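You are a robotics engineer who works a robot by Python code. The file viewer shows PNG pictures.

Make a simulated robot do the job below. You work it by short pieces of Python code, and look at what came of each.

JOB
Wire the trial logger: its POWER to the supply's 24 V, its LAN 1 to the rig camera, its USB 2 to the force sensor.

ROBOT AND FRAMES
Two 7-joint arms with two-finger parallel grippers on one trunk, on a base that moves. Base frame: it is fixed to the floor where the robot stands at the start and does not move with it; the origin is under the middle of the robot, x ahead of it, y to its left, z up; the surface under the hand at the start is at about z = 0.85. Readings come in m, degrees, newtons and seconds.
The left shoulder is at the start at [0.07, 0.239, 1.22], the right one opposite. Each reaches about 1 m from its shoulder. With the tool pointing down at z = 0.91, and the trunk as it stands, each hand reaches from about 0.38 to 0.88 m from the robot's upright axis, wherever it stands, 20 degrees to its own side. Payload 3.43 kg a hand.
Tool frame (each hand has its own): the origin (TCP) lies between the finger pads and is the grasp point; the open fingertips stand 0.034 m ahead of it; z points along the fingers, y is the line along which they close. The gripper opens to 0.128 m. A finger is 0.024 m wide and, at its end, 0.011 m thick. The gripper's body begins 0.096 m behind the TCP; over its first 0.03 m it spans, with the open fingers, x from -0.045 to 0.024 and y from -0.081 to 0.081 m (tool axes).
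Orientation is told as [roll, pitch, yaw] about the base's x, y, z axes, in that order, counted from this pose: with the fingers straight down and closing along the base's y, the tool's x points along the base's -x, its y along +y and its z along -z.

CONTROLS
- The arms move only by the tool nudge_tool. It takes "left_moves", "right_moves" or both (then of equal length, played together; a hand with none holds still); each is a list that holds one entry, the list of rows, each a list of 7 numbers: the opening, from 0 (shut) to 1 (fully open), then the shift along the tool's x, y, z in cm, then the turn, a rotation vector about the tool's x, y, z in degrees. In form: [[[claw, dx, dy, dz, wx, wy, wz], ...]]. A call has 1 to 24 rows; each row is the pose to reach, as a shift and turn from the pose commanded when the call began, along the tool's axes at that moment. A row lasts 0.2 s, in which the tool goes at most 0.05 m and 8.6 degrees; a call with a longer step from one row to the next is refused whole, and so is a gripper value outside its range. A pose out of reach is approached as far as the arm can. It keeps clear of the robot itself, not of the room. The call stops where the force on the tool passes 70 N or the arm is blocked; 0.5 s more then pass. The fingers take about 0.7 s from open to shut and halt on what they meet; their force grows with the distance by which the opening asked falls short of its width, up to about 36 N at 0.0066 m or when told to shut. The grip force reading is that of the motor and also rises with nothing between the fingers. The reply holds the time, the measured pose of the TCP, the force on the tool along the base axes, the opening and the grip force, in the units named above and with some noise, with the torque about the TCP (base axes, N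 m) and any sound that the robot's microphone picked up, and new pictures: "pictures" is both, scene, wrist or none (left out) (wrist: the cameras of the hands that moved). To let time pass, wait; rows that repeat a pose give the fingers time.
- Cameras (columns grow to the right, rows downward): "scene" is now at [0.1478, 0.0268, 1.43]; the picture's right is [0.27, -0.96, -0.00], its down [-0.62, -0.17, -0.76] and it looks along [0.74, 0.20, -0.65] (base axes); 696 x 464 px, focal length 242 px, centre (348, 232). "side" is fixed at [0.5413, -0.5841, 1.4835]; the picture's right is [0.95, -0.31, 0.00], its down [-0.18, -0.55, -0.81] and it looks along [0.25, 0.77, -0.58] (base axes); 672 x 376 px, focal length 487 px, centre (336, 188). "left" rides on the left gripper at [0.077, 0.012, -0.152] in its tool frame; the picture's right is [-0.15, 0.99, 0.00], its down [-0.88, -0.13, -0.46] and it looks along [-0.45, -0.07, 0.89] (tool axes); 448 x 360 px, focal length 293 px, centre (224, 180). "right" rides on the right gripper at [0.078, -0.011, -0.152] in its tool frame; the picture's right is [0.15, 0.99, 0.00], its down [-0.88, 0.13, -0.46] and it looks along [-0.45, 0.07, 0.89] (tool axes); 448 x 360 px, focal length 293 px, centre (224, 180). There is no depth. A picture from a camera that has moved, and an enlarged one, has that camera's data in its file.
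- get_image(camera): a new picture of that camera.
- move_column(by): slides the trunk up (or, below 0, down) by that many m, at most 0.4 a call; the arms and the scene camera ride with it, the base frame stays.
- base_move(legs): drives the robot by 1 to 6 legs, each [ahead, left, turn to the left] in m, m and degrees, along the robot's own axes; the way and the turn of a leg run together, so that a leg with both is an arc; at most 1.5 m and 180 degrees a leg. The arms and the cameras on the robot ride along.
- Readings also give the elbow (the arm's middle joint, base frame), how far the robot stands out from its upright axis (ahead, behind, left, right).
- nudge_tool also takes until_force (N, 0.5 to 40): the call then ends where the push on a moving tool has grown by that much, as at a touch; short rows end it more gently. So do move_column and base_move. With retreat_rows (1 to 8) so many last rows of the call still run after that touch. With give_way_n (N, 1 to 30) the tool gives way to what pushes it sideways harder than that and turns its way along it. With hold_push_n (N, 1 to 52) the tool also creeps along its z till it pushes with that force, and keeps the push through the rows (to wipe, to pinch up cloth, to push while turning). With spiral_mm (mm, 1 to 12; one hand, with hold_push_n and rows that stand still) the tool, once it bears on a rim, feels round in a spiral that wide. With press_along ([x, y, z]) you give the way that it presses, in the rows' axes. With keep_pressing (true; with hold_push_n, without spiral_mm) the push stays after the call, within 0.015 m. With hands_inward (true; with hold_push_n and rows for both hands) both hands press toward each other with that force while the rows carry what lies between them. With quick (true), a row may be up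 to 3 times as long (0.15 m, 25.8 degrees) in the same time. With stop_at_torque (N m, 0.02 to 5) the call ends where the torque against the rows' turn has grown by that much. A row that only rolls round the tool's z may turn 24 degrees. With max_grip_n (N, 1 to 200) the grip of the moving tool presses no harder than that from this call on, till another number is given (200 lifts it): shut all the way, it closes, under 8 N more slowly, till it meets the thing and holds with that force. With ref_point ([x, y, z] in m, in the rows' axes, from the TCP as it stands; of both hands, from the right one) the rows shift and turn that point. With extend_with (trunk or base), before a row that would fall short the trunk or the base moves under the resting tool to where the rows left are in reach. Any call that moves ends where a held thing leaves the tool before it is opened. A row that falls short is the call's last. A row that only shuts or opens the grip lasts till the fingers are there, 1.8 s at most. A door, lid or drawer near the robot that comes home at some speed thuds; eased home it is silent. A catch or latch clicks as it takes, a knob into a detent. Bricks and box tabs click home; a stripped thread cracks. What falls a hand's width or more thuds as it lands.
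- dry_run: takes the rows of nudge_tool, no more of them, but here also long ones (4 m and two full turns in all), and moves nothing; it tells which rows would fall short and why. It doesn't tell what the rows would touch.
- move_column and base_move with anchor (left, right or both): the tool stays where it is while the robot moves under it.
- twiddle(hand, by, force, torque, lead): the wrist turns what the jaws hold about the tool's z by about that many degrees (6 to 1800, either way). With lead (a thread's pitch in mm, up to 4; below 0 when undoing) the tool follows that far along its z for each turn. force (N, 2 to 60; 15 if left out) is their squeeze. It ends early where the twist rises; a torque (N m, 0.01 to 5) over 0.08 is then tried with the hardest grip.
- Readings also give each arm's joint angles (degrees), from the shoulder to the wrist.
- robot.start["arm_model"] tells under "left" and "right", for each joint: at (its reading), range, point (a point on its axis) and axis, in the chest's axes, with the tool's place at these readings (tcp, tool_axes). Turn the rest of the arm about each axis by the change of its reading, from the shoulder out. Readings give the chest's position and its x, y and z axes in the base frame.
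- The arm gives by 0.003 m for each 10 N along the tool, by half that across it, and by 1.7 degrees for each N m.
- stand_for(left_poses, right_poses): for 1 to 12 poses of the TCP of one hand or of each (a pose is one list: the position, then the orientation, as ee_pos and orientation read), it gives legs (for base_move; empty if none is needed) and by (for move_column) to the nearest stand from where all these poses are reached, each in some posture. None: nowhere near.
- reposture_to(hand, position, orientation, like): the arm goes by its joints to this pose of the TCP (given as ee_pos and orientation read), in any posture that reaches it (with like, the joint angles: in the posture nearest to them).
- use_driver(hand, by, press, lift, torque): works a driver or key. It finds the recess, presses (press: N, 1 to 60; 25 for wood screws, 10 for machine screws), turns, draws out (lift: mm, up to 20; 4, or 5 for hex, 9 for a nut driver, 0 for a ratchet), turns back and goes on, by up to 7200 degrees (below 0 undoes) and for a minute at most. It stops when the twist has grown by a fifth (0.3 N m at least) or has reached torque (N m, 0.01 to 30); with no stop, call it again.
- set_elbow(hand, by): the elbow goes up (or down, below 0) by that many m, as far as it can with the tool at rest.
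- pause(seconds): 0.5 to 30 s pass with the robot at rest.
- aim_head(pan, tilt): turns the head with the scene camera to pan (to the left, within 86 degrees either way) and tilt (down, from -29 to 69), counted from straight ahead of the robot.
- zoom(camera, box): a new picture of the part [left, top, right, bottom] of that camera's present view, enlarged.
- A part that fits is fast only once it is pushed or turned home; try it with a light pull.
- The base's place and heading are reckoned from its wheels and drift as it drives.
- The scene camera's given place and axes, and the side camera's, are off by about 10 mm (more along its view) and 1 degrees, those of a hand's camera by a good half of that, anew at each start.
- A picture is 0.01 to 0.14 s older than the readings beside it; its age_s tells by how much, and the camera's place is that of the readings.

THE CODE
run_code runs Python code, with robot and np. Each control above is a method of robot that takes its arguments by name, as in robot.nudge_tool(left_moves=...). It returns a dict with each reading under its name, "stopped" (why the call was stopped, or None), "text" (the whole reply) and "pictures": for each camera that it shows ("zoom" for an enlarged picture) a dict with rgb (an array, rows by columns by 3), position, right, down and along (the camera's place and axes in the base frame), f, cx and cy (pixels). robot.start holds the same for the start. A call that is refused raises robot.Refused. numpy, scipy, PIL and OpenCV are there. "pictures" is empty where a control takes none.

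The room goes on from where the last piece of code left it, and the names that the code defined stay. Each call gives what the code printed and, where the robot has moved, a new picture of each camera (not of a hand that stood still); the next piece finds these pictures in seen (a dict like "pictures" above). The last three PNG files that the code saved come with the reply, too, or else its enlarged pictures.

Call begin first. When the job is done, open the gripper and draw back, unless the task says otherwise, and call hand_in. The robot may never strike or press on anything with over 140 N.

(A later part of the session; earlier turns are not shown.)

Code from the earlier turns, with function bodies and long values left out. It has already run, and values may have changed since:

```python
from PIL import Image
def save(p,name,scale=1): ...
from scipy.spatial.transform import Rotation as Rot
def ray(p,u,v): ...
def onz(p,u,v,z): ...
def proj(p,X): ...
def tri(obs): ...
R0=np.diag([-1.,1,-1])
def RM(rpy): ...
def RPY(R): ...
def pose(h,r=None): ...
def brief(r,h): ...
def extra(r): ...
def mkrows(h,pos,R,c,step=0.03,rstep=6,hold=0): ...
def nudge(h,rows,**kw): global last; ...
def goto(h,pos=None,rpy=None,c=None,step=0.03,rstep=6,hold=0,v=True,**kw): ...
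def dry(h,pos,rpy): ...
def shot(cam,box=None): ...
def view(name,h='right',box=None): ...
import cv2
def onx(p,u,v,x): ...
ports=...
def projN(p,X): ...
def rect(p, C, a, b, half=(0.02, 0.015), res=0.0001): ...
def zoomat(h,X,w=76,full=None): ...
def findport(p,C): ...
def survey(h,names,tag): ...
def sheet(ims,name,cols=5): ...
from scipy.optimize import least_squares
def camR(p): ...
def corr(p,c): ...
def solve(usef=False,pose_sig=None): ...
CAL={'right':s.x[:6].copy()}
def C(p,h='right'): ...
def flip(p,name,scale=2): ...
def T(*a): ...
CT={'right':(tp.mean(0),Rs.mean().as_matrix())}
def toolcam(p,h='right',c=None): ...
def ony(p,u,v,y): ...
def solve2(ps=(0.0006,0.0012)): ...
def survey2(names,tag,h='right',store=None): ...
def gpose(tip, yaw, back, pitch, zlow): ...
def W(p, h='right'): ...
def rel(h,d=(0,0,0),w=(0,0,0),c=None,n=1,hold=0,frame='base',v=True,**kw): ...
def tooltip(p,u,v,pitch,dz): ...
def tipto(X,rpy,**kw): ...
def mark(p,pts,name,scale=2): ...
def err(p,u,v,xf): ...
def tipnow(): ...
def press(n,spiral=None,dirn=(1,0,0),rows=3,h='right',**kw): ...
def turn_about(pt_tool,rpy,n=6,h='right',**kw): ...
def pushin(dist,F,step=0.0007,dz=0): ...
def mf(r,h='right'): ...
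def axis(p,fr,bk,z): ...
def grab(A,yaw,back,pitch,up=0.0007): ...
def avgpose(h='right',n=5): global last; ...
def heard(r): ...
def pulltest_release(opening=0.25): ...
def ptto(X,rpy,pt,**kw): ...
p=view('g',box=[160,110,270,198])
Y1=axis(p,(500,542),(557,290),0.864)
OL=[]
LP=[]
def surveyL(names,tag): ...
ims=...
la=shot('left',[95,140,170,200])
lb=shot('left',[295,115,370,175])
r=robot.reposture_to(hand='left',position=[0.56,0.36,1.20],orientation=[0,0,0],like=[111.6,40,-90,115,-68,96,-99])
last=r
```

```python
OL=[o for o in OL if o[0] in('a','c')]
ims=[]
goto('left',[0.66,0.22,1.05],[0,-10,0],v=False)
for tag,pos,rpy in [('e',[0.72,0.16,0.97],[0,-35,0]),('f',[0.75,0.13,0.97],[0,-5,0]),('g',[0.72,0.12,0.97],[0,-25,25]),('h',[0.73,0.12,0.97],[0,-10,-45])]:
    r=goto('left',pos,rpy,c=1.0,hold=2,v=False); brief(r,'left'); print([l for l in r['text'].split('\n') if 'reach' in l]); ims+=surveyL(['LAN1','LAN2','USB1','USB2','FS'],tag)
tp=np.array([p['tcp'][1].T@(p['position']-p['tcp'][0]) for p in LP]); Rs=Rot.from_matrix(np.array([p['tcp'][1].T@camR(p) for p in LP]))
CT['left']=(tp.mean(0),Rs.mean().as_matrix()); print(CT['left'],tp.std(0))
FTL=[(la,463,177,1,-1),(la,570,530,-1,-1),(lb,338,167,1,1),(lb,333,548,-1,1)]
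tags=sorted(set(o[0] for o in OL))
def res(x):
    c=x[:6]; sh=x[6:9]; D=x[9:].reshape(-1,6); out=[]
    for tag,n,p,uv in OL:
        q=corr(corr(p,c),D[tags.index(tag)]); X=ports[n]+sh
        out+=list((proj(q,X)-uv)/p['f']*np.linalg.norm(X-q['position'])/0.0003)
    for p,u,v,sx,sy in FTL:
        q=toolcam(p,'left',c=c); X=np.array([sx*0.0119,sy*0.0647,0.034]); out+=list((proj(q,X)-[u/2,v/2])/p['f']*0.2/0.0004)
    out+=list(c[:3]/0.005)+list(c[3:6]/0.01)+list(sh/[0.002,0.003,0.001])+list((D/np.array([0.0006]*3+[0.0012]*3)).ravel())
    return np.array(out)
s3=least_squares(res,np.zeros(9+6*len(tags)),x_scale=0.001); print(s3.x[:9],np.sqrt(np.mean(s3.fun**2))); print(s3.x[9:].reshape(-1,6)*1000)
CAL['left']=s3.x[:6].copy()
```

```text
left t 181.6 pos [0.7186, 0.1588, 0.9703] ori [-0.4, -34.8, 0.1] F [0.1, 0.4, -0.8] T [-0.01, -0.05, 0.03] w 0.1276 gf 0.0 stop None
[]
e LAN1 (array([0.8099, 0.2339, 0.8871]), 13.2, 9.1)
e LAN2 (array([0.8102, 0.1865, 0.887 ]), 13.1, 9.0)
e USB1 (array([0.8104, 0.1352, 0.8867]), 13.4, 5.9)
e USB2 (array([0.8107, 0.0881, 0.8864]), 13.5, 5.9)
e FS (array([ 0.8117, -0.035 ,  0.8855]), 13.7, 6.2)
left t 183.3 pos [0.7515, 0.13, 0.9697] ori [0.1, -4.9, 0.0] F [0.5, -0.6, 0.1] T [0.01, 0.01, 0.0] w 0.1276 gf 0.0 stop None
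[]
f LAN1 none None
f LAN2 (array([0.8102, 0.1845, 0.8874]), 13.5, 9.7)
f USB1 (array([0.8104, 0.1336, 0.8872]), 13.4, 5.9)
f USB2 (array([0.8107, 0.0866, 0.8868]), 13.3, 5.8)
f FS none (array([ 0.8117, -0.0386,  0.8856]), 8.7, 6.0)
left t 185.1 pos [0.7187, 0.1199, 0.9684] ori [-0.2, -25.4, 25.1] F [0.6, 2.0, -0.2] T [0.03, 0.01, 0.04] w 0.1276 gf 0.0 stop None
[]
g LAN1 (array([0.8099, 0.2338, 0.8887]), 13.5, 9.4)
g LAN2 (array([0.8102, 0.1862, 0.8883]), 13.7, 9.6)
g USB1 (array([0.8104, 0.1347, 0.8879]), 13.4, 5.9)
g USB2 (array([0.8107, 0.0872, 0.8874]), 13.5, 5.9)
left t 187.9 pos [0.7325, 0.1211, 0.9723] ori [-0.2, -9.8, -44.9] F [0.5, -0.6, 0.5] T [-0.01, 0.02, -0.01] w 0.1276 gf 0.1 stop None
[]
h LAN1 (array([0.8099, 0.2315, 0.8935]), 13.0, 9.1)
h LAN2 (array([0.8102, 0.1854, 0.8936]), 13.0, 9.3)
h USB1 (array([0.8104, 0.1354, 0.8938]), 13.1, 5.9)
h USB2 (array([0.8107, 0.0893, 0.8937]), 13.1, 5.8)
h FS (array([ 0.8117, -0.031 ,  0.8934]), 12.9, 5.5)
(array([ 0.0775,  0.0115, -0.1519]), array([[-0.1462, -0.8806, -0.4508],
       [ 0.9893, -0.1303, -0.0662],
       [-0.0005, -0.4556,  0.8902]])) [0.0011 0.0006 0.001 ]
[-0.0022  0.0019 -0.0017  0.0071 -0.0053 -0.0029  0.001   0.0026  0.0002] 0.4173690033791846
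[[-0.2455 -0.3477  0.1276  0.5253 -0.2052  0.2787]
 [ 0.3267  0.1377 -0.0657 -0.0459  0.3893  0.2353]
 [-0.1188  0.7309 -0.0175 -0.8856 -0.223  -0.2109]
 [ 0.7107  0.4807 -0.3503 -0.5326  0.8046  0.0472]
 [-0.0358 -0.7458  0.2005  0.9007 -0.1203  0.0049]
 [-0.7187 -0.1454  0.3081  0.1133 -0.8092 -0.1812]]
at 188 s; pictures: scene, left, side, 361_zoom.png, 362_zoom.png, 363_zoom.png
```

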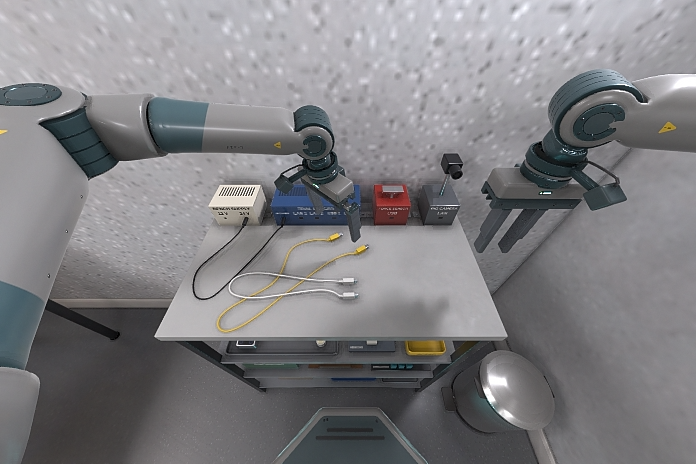

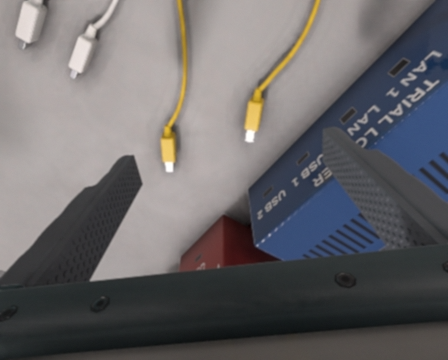

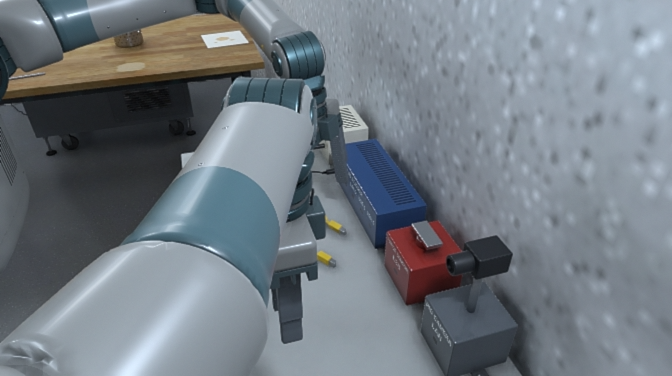

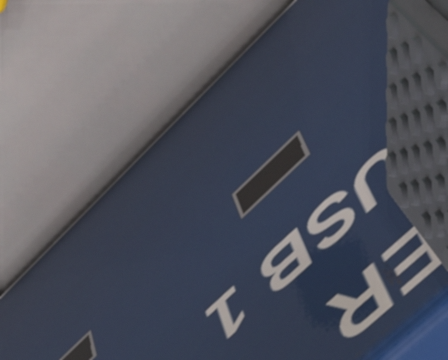

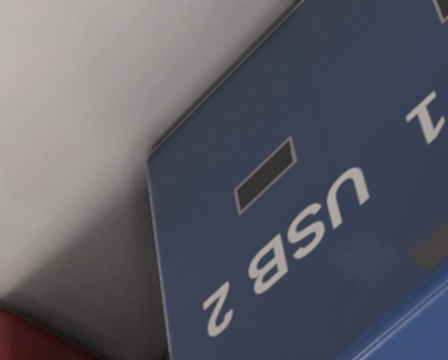

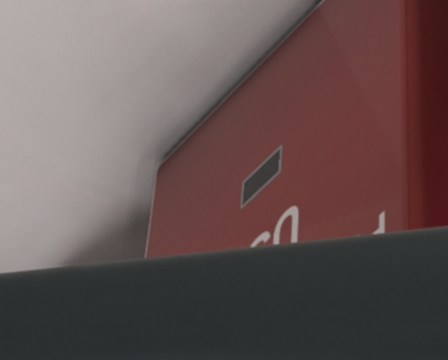

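```python
pos,R=gpose(Y1[0],Y1[2],-0.0135,0,0.875)
goto('left',[0.74,0.115,0.97],R,c=0.16,v=False)
goto('left',pos+[0,0,0.03],R,v=False)
goto('left',pos,R,hold=2)
p=view('g','left',box=[180,90,290,178]); save(p,'a.png',2)
```

```text
left t 191.0 pos [0.7715, 0.1036, 0.9085] ori [-0.1, -0.1, -57.9] F [0.2, -0.4, 0.8] T [0.0, -0.02, 0.02] w 0.0208 gf 0.1 stop None
  >> left_mean force: [0.22, 0.0, -0.48]
  >> right_mean force: [0.07, 0.42, -0.02]
  >> left joints allow a turn about the tool's z of: [0.0, -340.0]
at 191 s; pictures: scene, left, side, a.png
```

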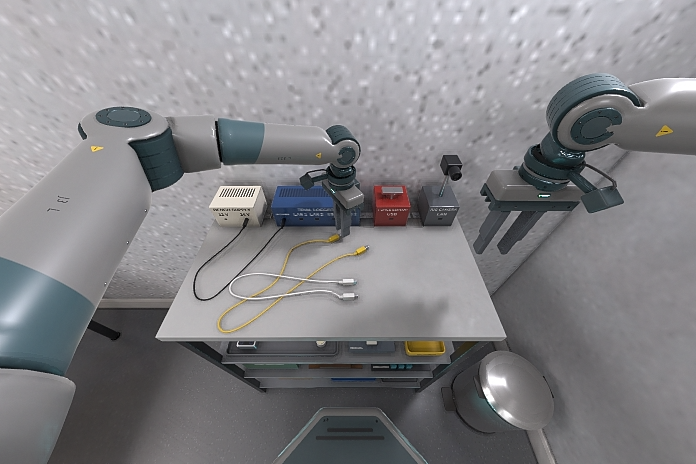

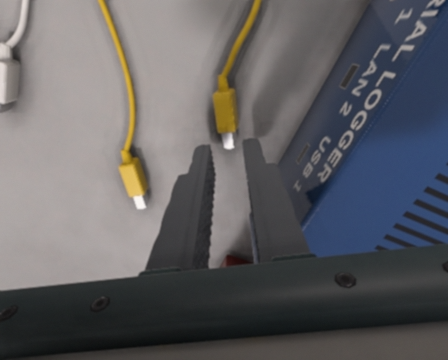

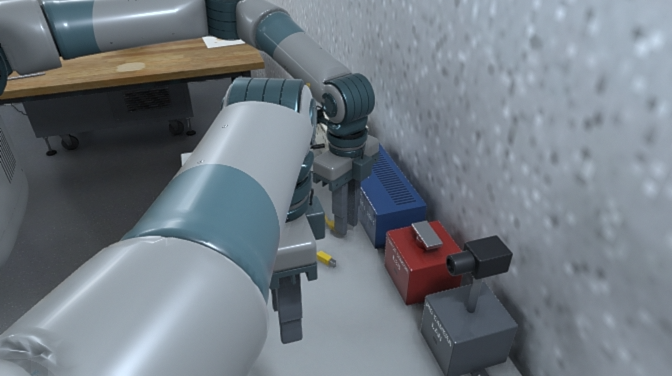

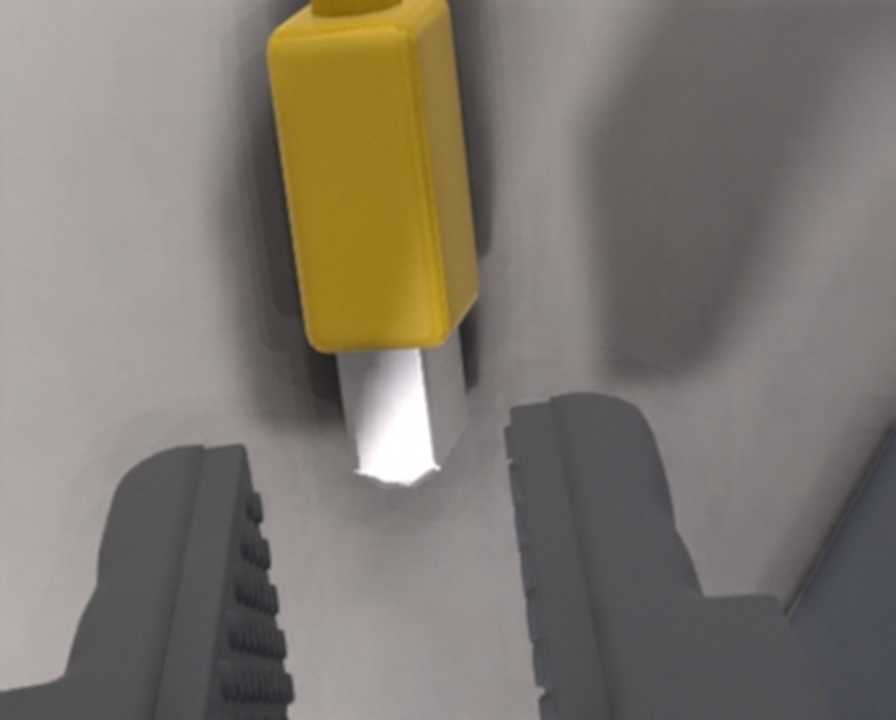

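```python
def axis(p,fr,bk,z,h='right'):
    q=W(p,h); A=onz(q,fr[0]/2,fr[1]/2,z); B=onz(q,bk[0]/2,bk[1]/2,z); yaw=np.degrees(np.arctan2(*(A-B)[[1,0]])); print(A,B,yaw,np.linalg.norm(A-B)); return A,B,yaw
def grabL(A,yaw,ahead=0.0133):
    pos,R=gpose(A,yaw,-ahead,0,0.856)
    r=goto('left',pos,R,hold=1,v=False,step=0.005,until_force=4); brief(r,'left')
    r=rel('left',[0,0,-0.012],n=12,until_force=3,v=False); brief(r,'left')
    rel('left',[0,0,0.0007],v=False)
A,B,yaw=axis(p,(378,349),(338,35),0.864,'left')
grabL(A,yaw)
p=view('g','left',box=[180,90,290,178]); save(p,'a.png',2)
```

```text
[0.7641 0.1164 0.864 ] [0.7504 0.1392 0.864 ] -59.07471946436032 0.026657170511921246
left t 192.4 pos [0.7723, 0.1053, 0.8895] ori [-0.1, 0.2, -59.1] F [0.5, 0.4, -0.5] T [0.02, 0.0, 0.0] w 0.0208 gf 0.1 stop None
left t 195.0 pos [0.772, 0.1062, 0.884] ori [-0.1, 0.2, -59.1] F [-0.5, 0.7, 0.1] T [0.02, 0.0, -0.02] w 0.0208 gf 0.1 stop stopped in row 10 (left hand): the force on the tool changed by as much as was asked; the commanded pose now lies on the row's line, as far along as the tool got
at 195 s; pictures: scene, left, side, a.png
```

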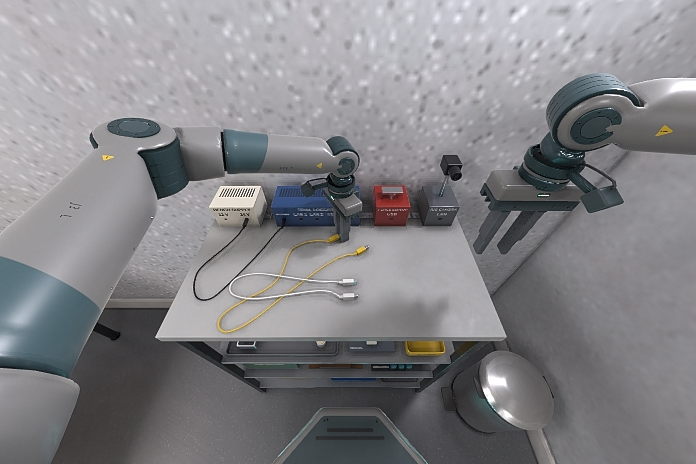

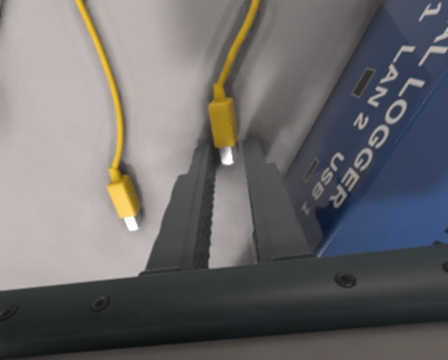

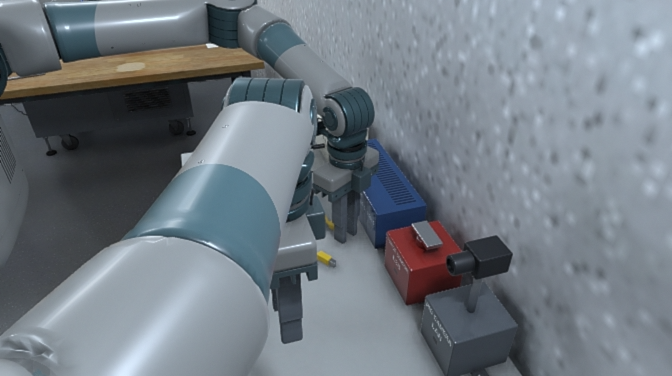

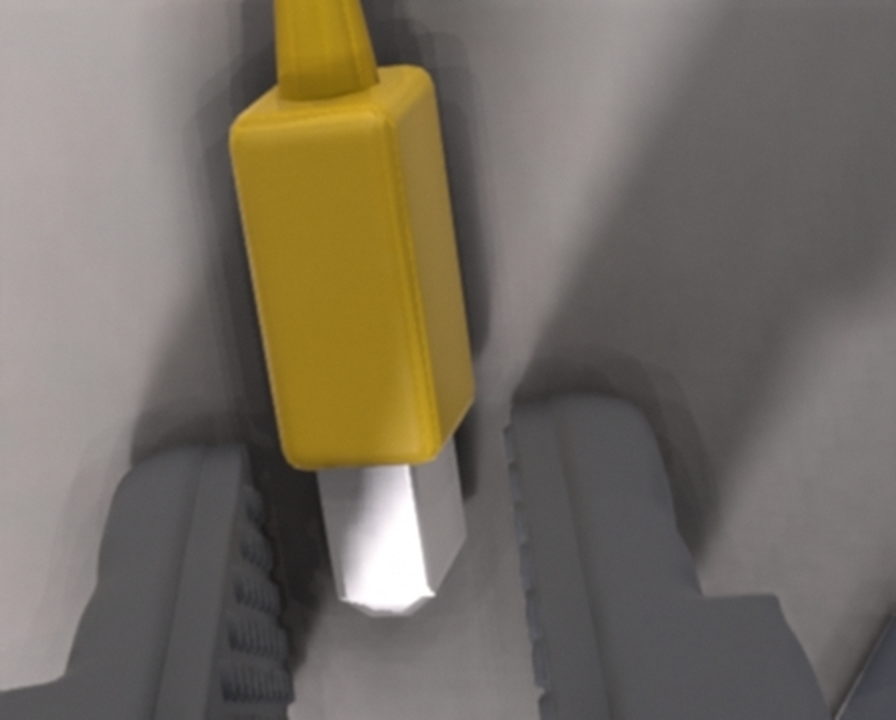

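```python
print(onz(toolcam(p,'left'),362/2,466/2,0.0207),onz(toolcam(p,'left'),310/2,122/2,0.0207))
r=rel('left',c=0.0,hold=2,max_grip_n=30)
p=view('g','left',box=[180,90,290,178]); save(p,'a.png',2)
r=rel('left',[-0.01,0,0.04],n=5,hold=1)
p=view('g','left',box=[180,90,290,178]); save(p,'b.png',2)
```

```text
[ 0.0131 -0.001   0.0207] [ 0.0399 -0.0009  0.0207]
left t 196.4 pos [0.772, 0.1065, 0.884] ori [0.2, 0.2, -59.0] F [0.6, 0.3, 0.4] T [0.01, 0.02, -0.03] w 0.0068 gf 28.6 stop None
  >> left_mean force: [-0.02, -0.09, 0.01]
  >> right_mean force: [-0.11, 0.09, -0.06]
  >> left joints allow a turn about the tool's z of: [0.0, -340.0]
left t 197.9 pos [0.7621, 0.1065, 0.9239] ori [0.2, 0.1, -59.0] F [0.1, -0.1, 0.4] T [0.01, -0.02, 0.0] w 0.0068 gf 28.4 stop None
  >> left joints allow a turn about the tool's z of: [0.0, -340.0]
at 198 s; pictures: scene, left, side, a.png, b.png
```

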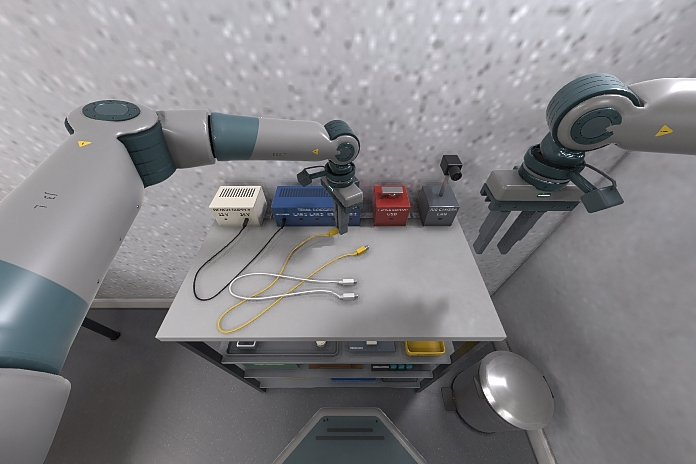

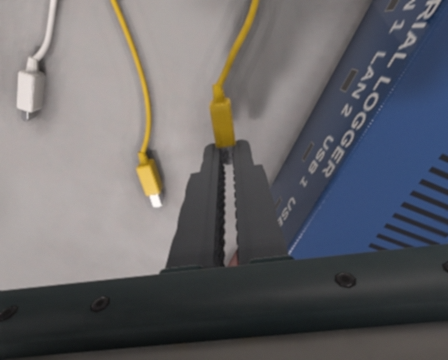

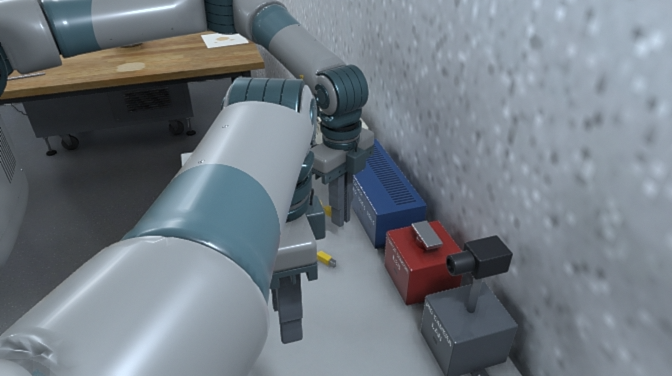

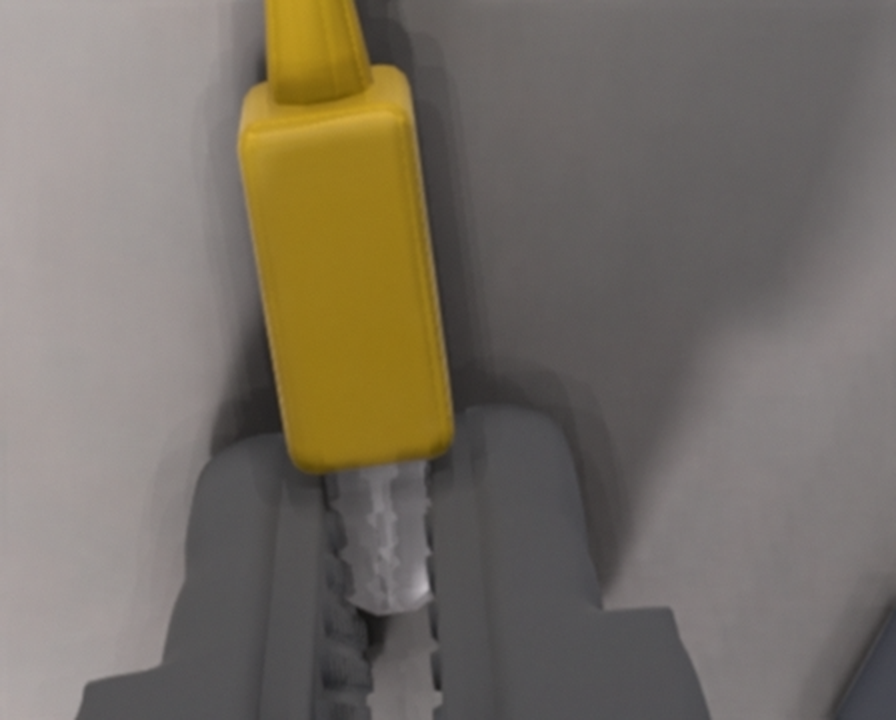

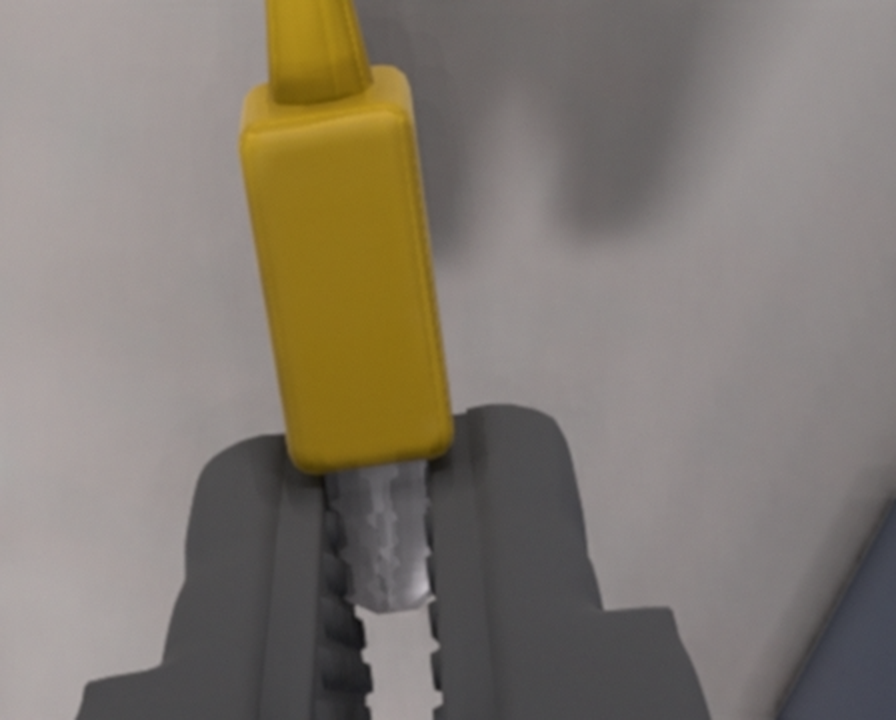

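```python
FL=np.array([0.0131,0,0.0272])
def Rx(a): return Rot.from_euler('x',a,degrees=True).as_matrix()
def Rz(a): return Rot.from_euler('z',a,degrees=True).as_matrix()
def short(r): 
    for l in r['text'].split('\n'):
        if 'reach' in l or 'stopped' in l or 'heard' in l: print('  !!',l)
def Lto(F,rpy,**kw):
    R=RM(rpy); r=goto('left',np.array(F)-R@FL,R,v=False,**kw); short(r); return r
def Rpose(off,pitch=-18,back=0.0145,depth=0.009):
    tl,Rl=pose('left'); F=tl+Rl@FL
    Pl=Rl@R0.T@Rx(90)   # frame in which the right hand is 'upright'
    R=Pl@RM([0,pitch,0]); e=F+Pl@np.array([-back,0,-depth+off])
    return e-0.034*R[:,2],R
HF=np.array([0.71,0.14,0.93])
Lto([0.73,0.13,0.92],[-15,0,-30],step=0.015,rstep=5)
r=Lto(HF,[-45,0,0],step=0.015,rstep=5,hold=2); brief(r,'left'); print(r['left_elbow'],r['left_joint angles'])
pos,R=Rpose(0.10); print(pos,RPY(R)); dry('right',pos,RPY(R))
pos,R=Rpose(0.0); print(pos,RPY(R)); dry('right',pos,RPY(R))
```

```text
left t 202.9 pos [0.7243, 0.1609, 0.9486] ori [-45.2, 0.1, -0.2] F [-0.2, -0.9, -0.5] T [-0.02, -0.01, 0.02] w 0.0068 gf 28.3 stop None
[0.5212, 0.599, 1.1525] [79.4, 44.7, -89.7, 103.7, -69.7, 48.1, -133.7]
[0.6859 0.0548 1.017 ] [ 46.2144 -12.5686 -13.0906]
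every row is in reach
[0.6861 0.1253 0.9461] [ 46.2144 -12.5686 -13.0906]
every row is in reach
at 203 s; pictures: scene, left, side
```

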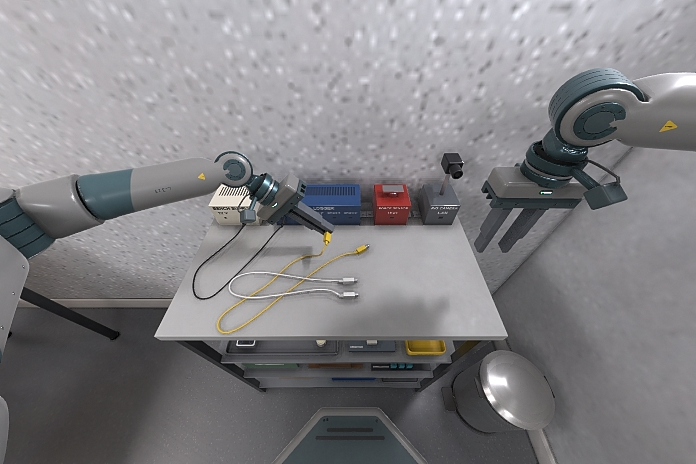

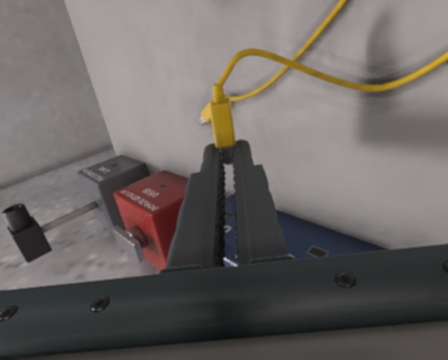

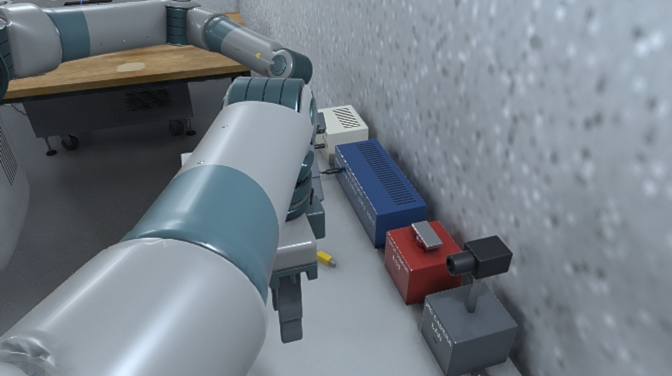

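```python
pos,R=Rpose(0.10); r=goto('right',pos,R,c=0.25,v=False); short(r)
pos,R=Rpose(0.03); r=goto('right',pos,R,step=0.015,hold=2,v=False); short(r); brief(r,'right')
def boxpts(dims):
    # body corners in plug frame (origin body front centre, x forward, y wide, z thin), + tip corners
    L,Wd,H,tl,tw,th=dims
    b=[[x,y*Wd/2,z*H/2] for x in(0,-L) for y in(-1,1) for z in(-1,1)]
    t=[[x,y*tw/2,z*th/2] for x in(0,tl) for y in(-1,1) for z in(-1,1)]
    return np.array(b),np.array(t)
DY=(0.027,0.0155,0.0125,0.013,0.0117,0.008); DW=(0.027,0.016,0.0105,0.010,0.012,0.0045)
def drawplug(p,q,F,Rp,dims,name,pts=(),scale=2):
    im=cv2.resize(p['rgb'],None,fx=scale,fy=scale,interpolation=cv2.INTER_CUBIC)
    for B in boxpts(dims):
        uv=np.array([proj(q,F+Rp@b) for b in B])*scale
        for i in range(8):
            for k in(1,2,4):
                if not i&k: cv2.line(im,tuple(int(a) for a in uv[i]),tuple(int(a) for a in uv[i|k]),(255,0,0),1)
    for uv in pts: cv2.drawMarker(im,(int(uv[0]*scale),int(uv[1]*scale)),(0,255,0),cv2.MARKER_CROSS,14,1)
    Image.fromarray(im).save(name)
def plugL():
    tl,Rl=pose('left'); return tl+Rl@FL,Rl@R0.T@Rx(90)
p=view('g',box=[160,105,270,193]); F,Rp=plugL(); drawplug(p,W(p),F,Rp,DY,'a.png')
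```

```text
right t 207.6 pos [0.6854, 0.1048, 0.9678] ori [46.4, -12.6, -13.4] F [0.6, 0.1, 0.0] T [0.02, 0.0, -0.02] w 0.032 gf 0.1 stop None
at 208 s; pictures: scene, right, side, a.png
```

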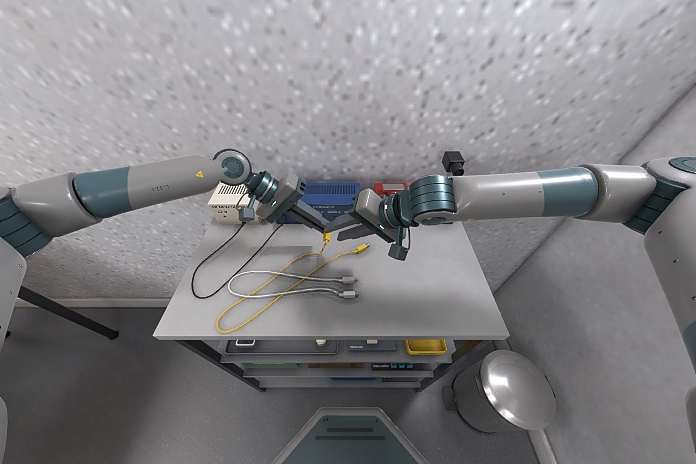

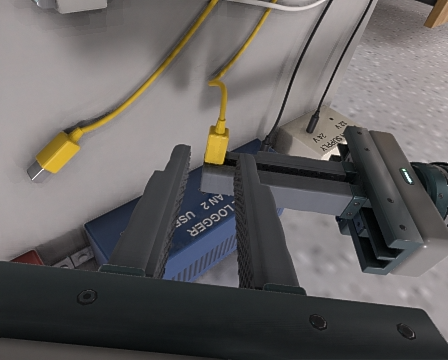

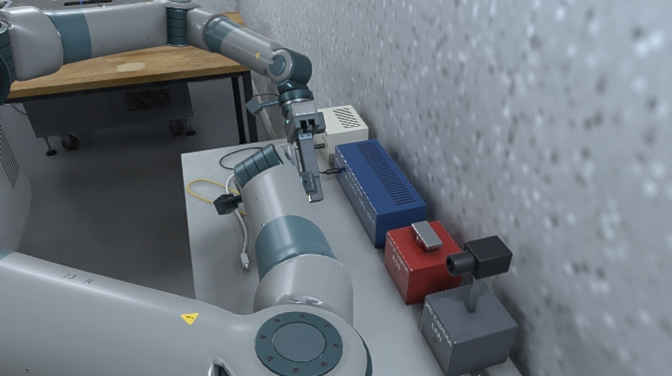

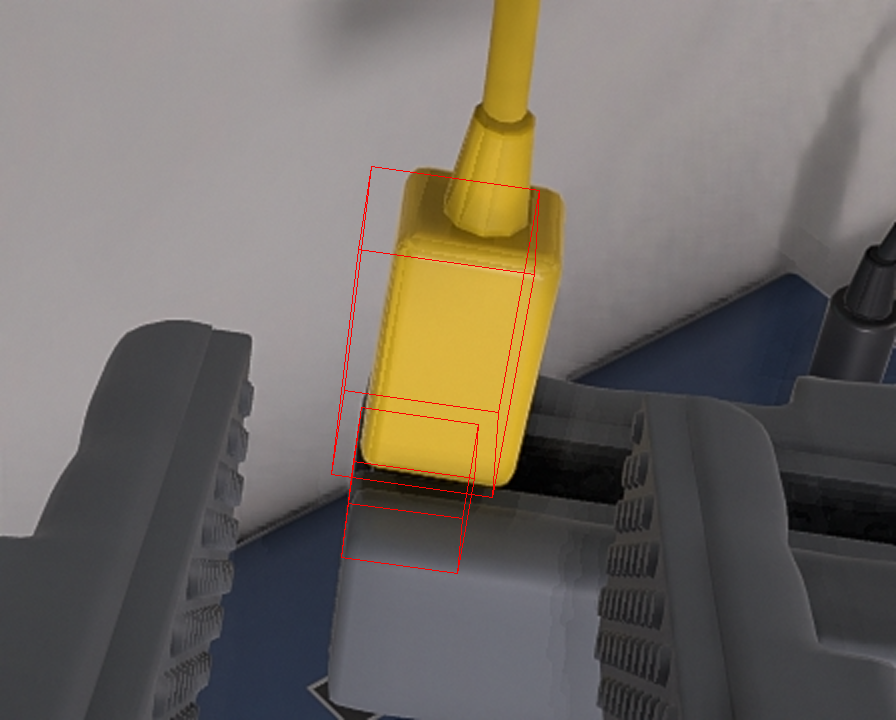

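```python
def onplane(q,u,v,X0,n):
    o,d=ray(q,u,v); return o+d*((X0-o)@n)/(d@n)
def refine(p,fr,bk,dims):
    F,Rp=plugL(); q=W(p); n=Rp[:,2]; top=F+n*(dims[2]/2-0.0007)
    A=onplane(q,fr[0]/2,fr[1]/2,top,n); B=onplane(q,bk[0]/2,bk[1]/2,top,n)
    a=Rp.T@(A-top); b=Rp.T@(B-top); yaw=np.degrees(np.arctan2(*(a-b)[[1,0]])); print(a,b,yaw,np.linalg.norm(a-b))
    return F+Rp@a,Rp@Rz(yaw)
def Rpose2(F,Rp,off,pitch=-18,back=0.0145,depth=0.009):
    R=Rp@RM([0,pitch,0]); e=F+Rp@np.array([-back,0,-depth+off]); return e-0.034*R[:,2],R
F,Rp=refine(p,(438,477),(478,261),DY)
pos,R=Rpose2(F,Rp,0.0); r=goto('right',pos,R,step=0.005,hold=2,until_force=4,v=False); short(r); brief(r,'right'); brief(r,'left')
p=view('g',box=[160,115,270,203]); drawplug(p,W(p),F,Rp,DY,'a.png')
save(shot('left',[170,80,290,176]),'b.png',2)
```

```text
[-0.001   0.0023  0.    ] [-0.027   0.0027 -0.    ] -0.8569057897375074 0.02606814965595751
right t 209.6 pos [0.684, 0.1275, 0.9469] ori [46.3, -12.2, -13.3] F [0.0, 0.0, 0.0] T [-0.01, 0.03, 0.01] w 0.032 gf 0.0 stop None
left t 209.6 pos [0.7233, 0.1613, 0.9477] ori [-45.2, 0.1, -0.2] F [-1.3, 0.5, -0.9] T [0.01, -0.01, -0.03] w 0.0068 gf 28.8 stop None
at 210 s; pictures: scene, right, side, a.png, b.png
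```

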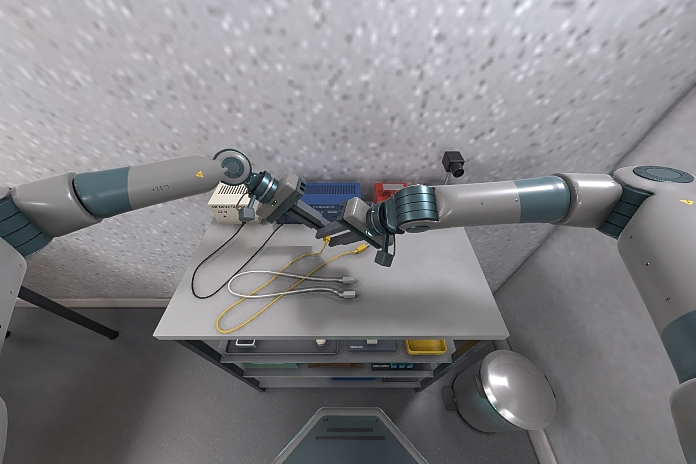

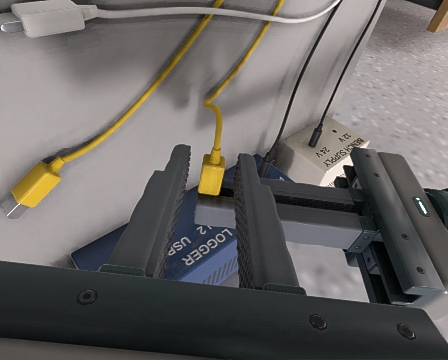

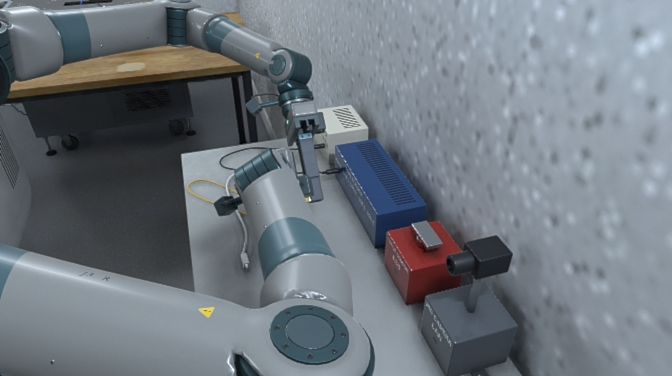

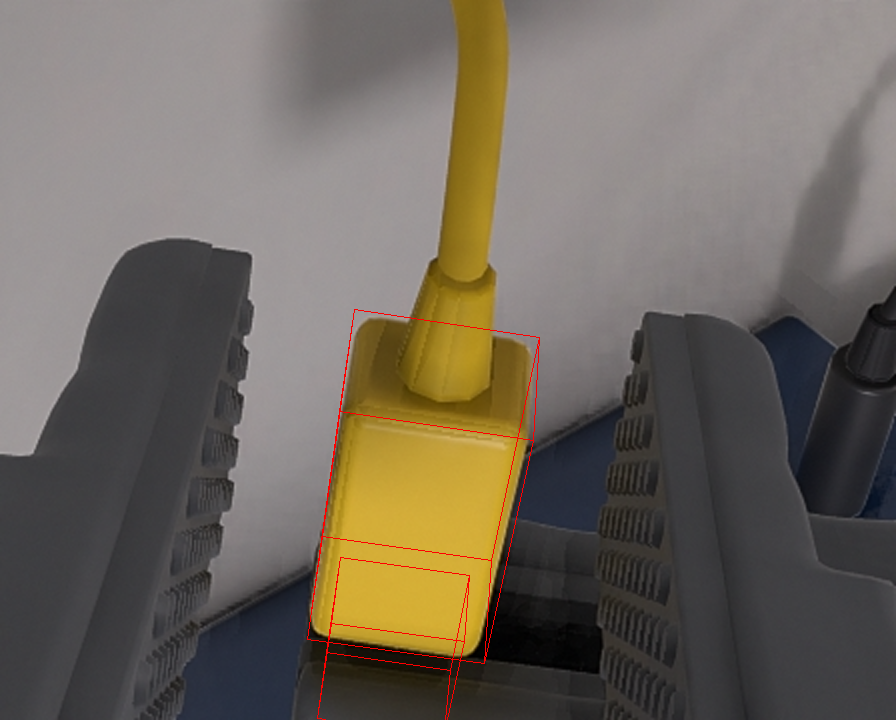

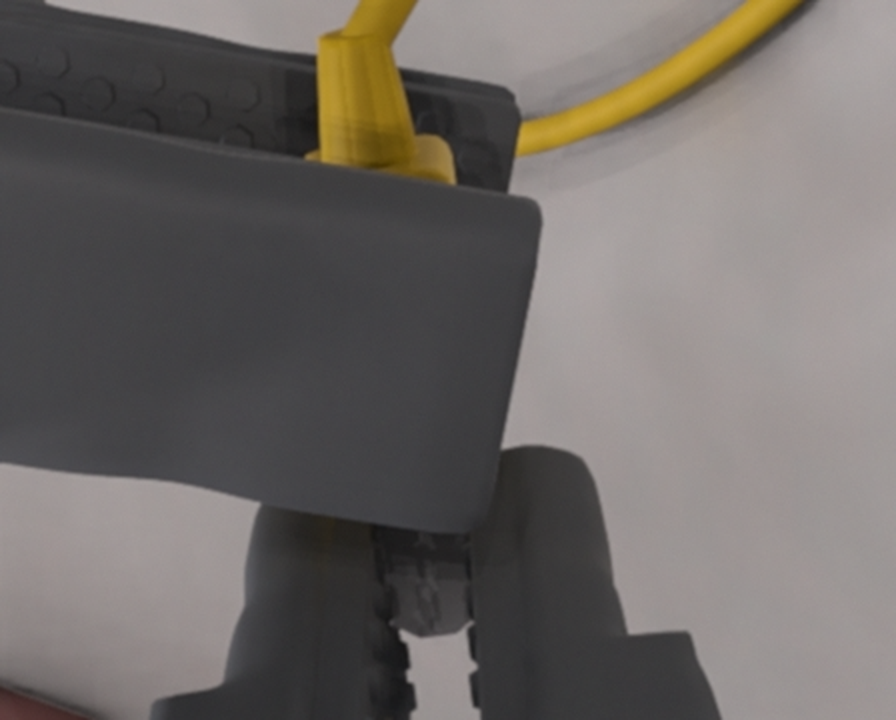

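```python
def takeover(F,Rp,w):
    global FR,RPR
    rel('right',c=(w+0.004)/0.128,v=False)
    r=rel('right',c=0.0,hold=2,max_grip_n=200,v=False); brief(r,'right'); brief(r,'left')
    t,R=pose('right'); FR=R.T@(F-t); RPR=R.T@Rp
    if not (w-0.004<r['right_grip_width']<w+0.002): print('unexpected width'); return
    r=rel('left',c=0.16,hold=2,v=False); brief(r,'right')
    r=rel('left',[-0.005,0,-0.05],frame='tool',n=5,v=False); short(r)
    print(FR,RPY(RPR.T))
takeover(F,Rp,0.0155)
p=view('g',box=[160,125,270,213]); drawplug(p,toolcam(p),FR,RPR,DY,'a.png')
pl=view('gl','left',box=[170,60,290,156]); t,R=pose('right'); drawplug(pl,W(pl,'left'),t+R@FR,R@RPR,DY,'b.png')
```

```text
right t 211.2 pos [0.6831, 0.1271, 0.9471] ori [46.1, -11.8, -13.3] F [-0.9, 0.3, -0.6] T [0.01, 0.04, -0.03] w 0.0137 gf 35.9 stop None
left t 211.2 pos [0.7234, 0.1611, 0.9477] ori [-45.2, 0.1, -0.1] F [0.4, -1.2, -0.1] T [-0.01, 0.0, 0.06] w 0.0068 gf 28.8 stop None
right t 212.7 pos [0.684, 0.1269, 0.9472] ori [46.1, -11.9, -13.2] F [1.0, 0.4, -0.2] T [0.0, 0.0, -0.01] w 0.0137 gf 35.9 stop None
[-0.0177  0.0003  0.0305] [  0.065  -17.6148   0.1259]
at 214 s; pictures: scene, right, left, side, a.png, b.png
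```

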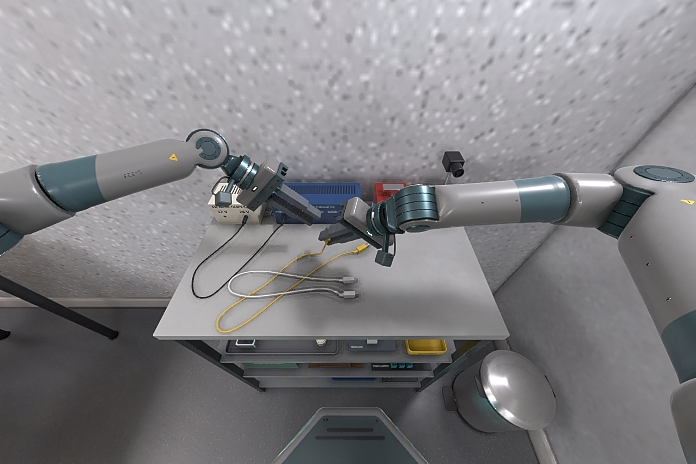

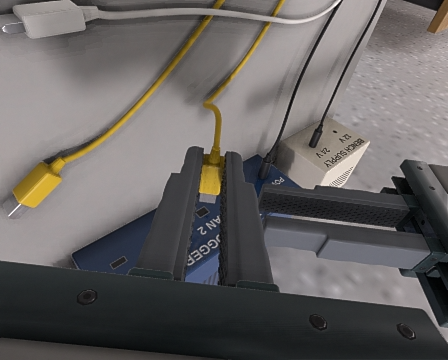

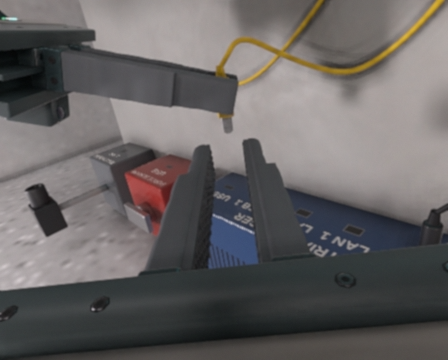

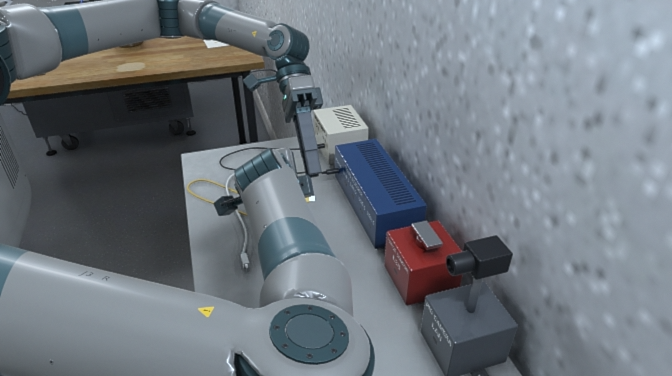

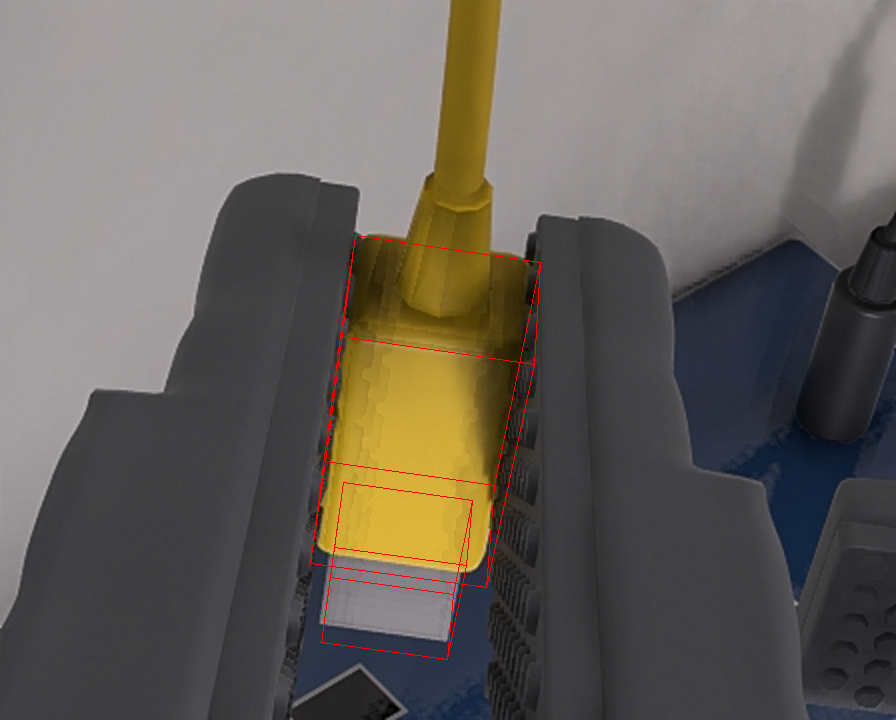

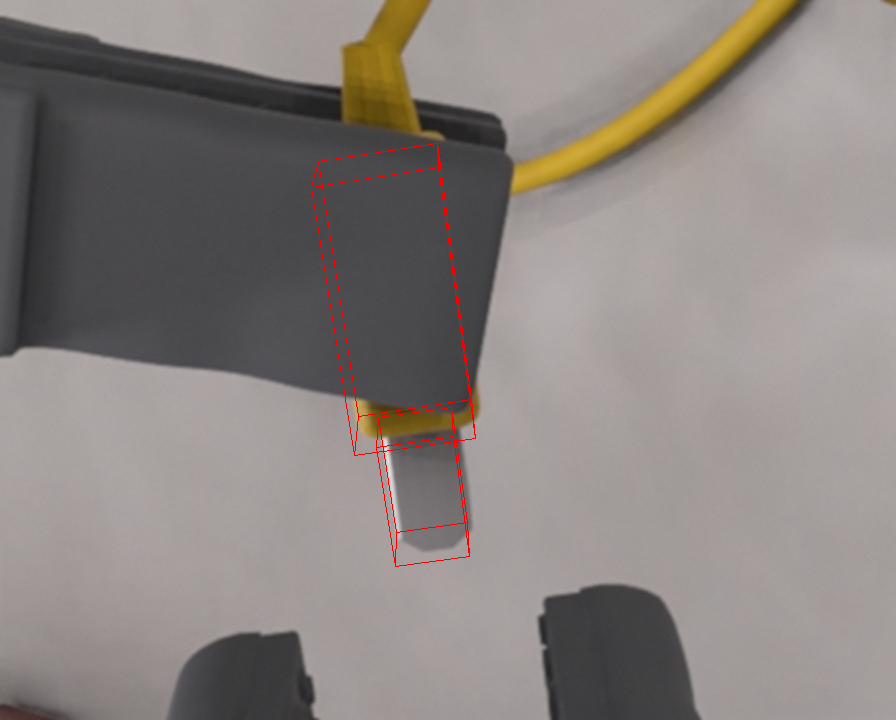

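```python
FR=FR+RPR@np.array([-0.0008,-0.0002,-0.0006]); TIP=FR+RPR@np.array([0.013,0,0]); PITCH=-17.6
r=goto('left',[0.66,0.36,1.08],[-25,0,0],v=False); short(r)
r=goto('left',[0.56,0.48,1.12],[0,0,0],v=False); short(r)
SH=np.array([0.0007,0.001,0])
tgt=ports['LAN1']+SH
r=tipto([0.75,0.19,0.91],[20,PITCH,-5],step=0.015,rstep=5,v=False); short(r)
r=tipto(tgt+[-0.03,0,0.003],[0,PITCH,0],step=0.015,rstep=5,v=False); short(r)
r=tipto(tgt+[-0.012,0,0.0],[0,PITCH,0],step=0.01,hold=2)
p=view('g',box=[167,165,253,234]); drawplug(p,toolcam(p),FR,RPR,DY,'a.png',[proj(W(p),tgt),proj(toolcam(p),TIP)])
```

```text
right t 222.5 pos [0.7595, 0.2282, 0.91] ori [0.2, -17.7, 0.0] F [0.6, 0.4, -0.7] T [0.01, -0.03, 0.01] w 0.0137 gf 36.4 stop None
  >> left_mean force: [-0.03, 0.0, 0.3]
  >> right_mean force: [-0.18, -0.07, -0.18]
  >> right joints allow a turn about the tool's z of: [290.0, -80.0]
at 223 s; pictures: scene, right, left, side, a.png
```

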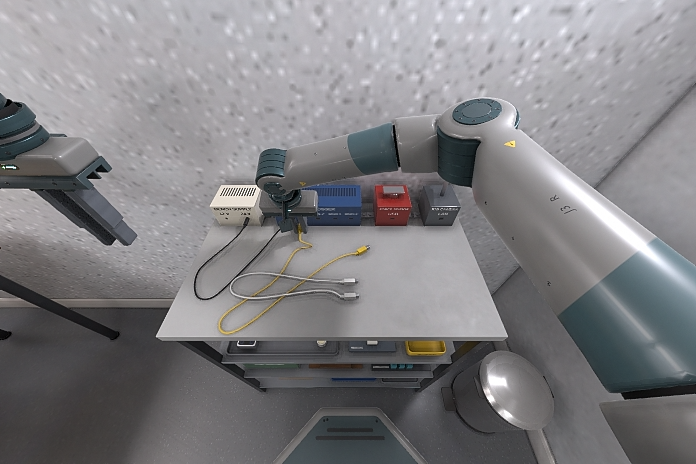

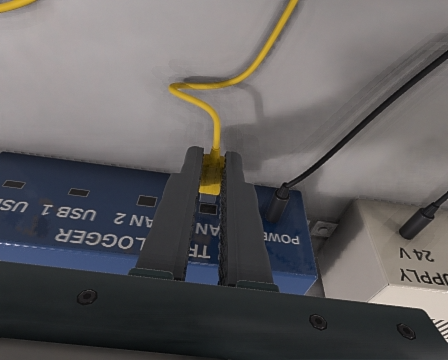

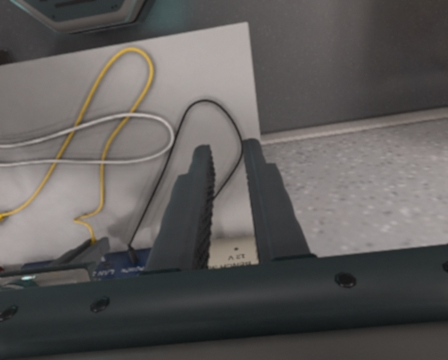

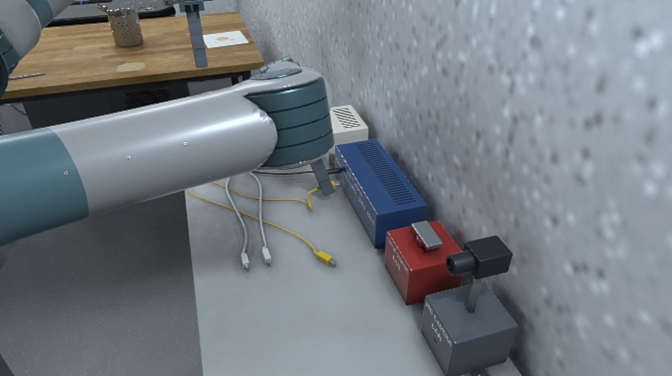

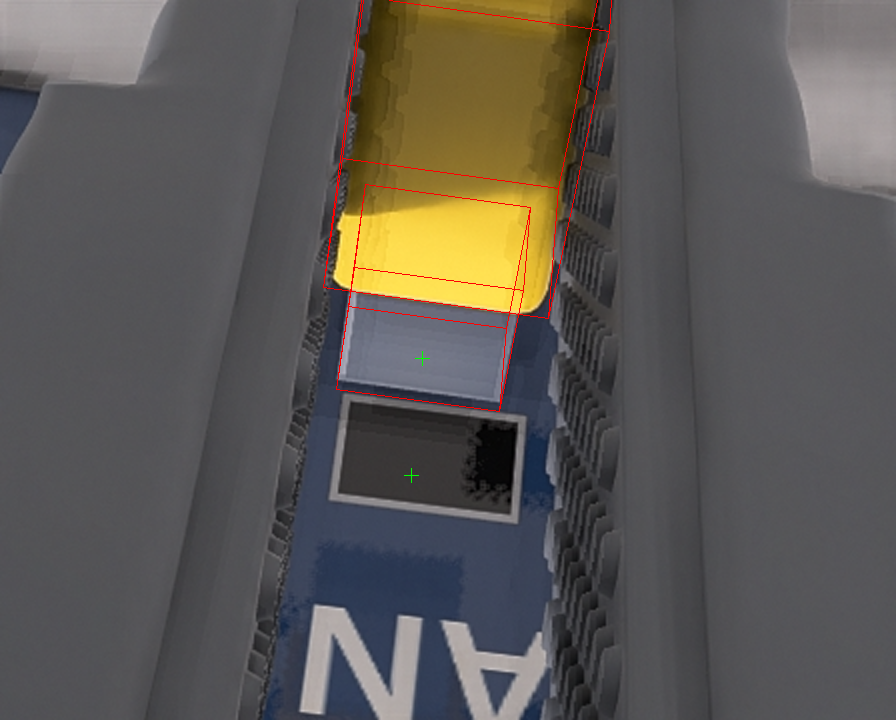

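```python
def locate(names,manual=(),prior=SH,sig=0.002):
    full=shot('right'); full['tcp']=pose('right'); obs=[]
    for n in names:
        z=zoomat('right',ports[n]+prior,full=W(full))
        if z is None: continue
        q=W(z); f,im=findport(q,ports[n]+prior)
        if f and 12.6<f[1]<14.3: obs.append((n,q,proj(q,f[0])))
    for n,pp,u,v in manual: obs.append((n,W(pp),np.array([u/2,v/2])))
    def res(x):
        o=[]
        for n,q,uv in obs: o+=list((proj(q,ports[n]+x)-uv)/q['f']*0.22/0.0002)
        return np.array(o+list((x-prior)/sig))
    s=least_squares(res,prior.copy(),x_scale=0.001); print([o[0] for o in obs],'shift',s.x,'res',s.fun.round(1)); return s.x
sh=locate(['LAN2','USB1','USB2'],[('LAN1',p,429,458)])
e=ports['LAN1']+sh-tipnow(); print(e); err(p,429,458,0.8106)
```

```text
['LAN2', 'USB1', 'USB2', 'LAN1'] shift [ 0.0004  0.0022 -0.0015] res [ 0.   0.3 -0.2 -0.2  0.1 -0.5 -0.   0.5 -0.1  0.6 -0.7]
[ 0.0125  0.0018 -0.001 ]
port [0.8106 0.2301 0.8844] port-tip [ 0.0128  0.0018 -0.0013]
at 223 s; pictures: 408_zoom.png, 409_zoom.png, 410_zoom.png
```

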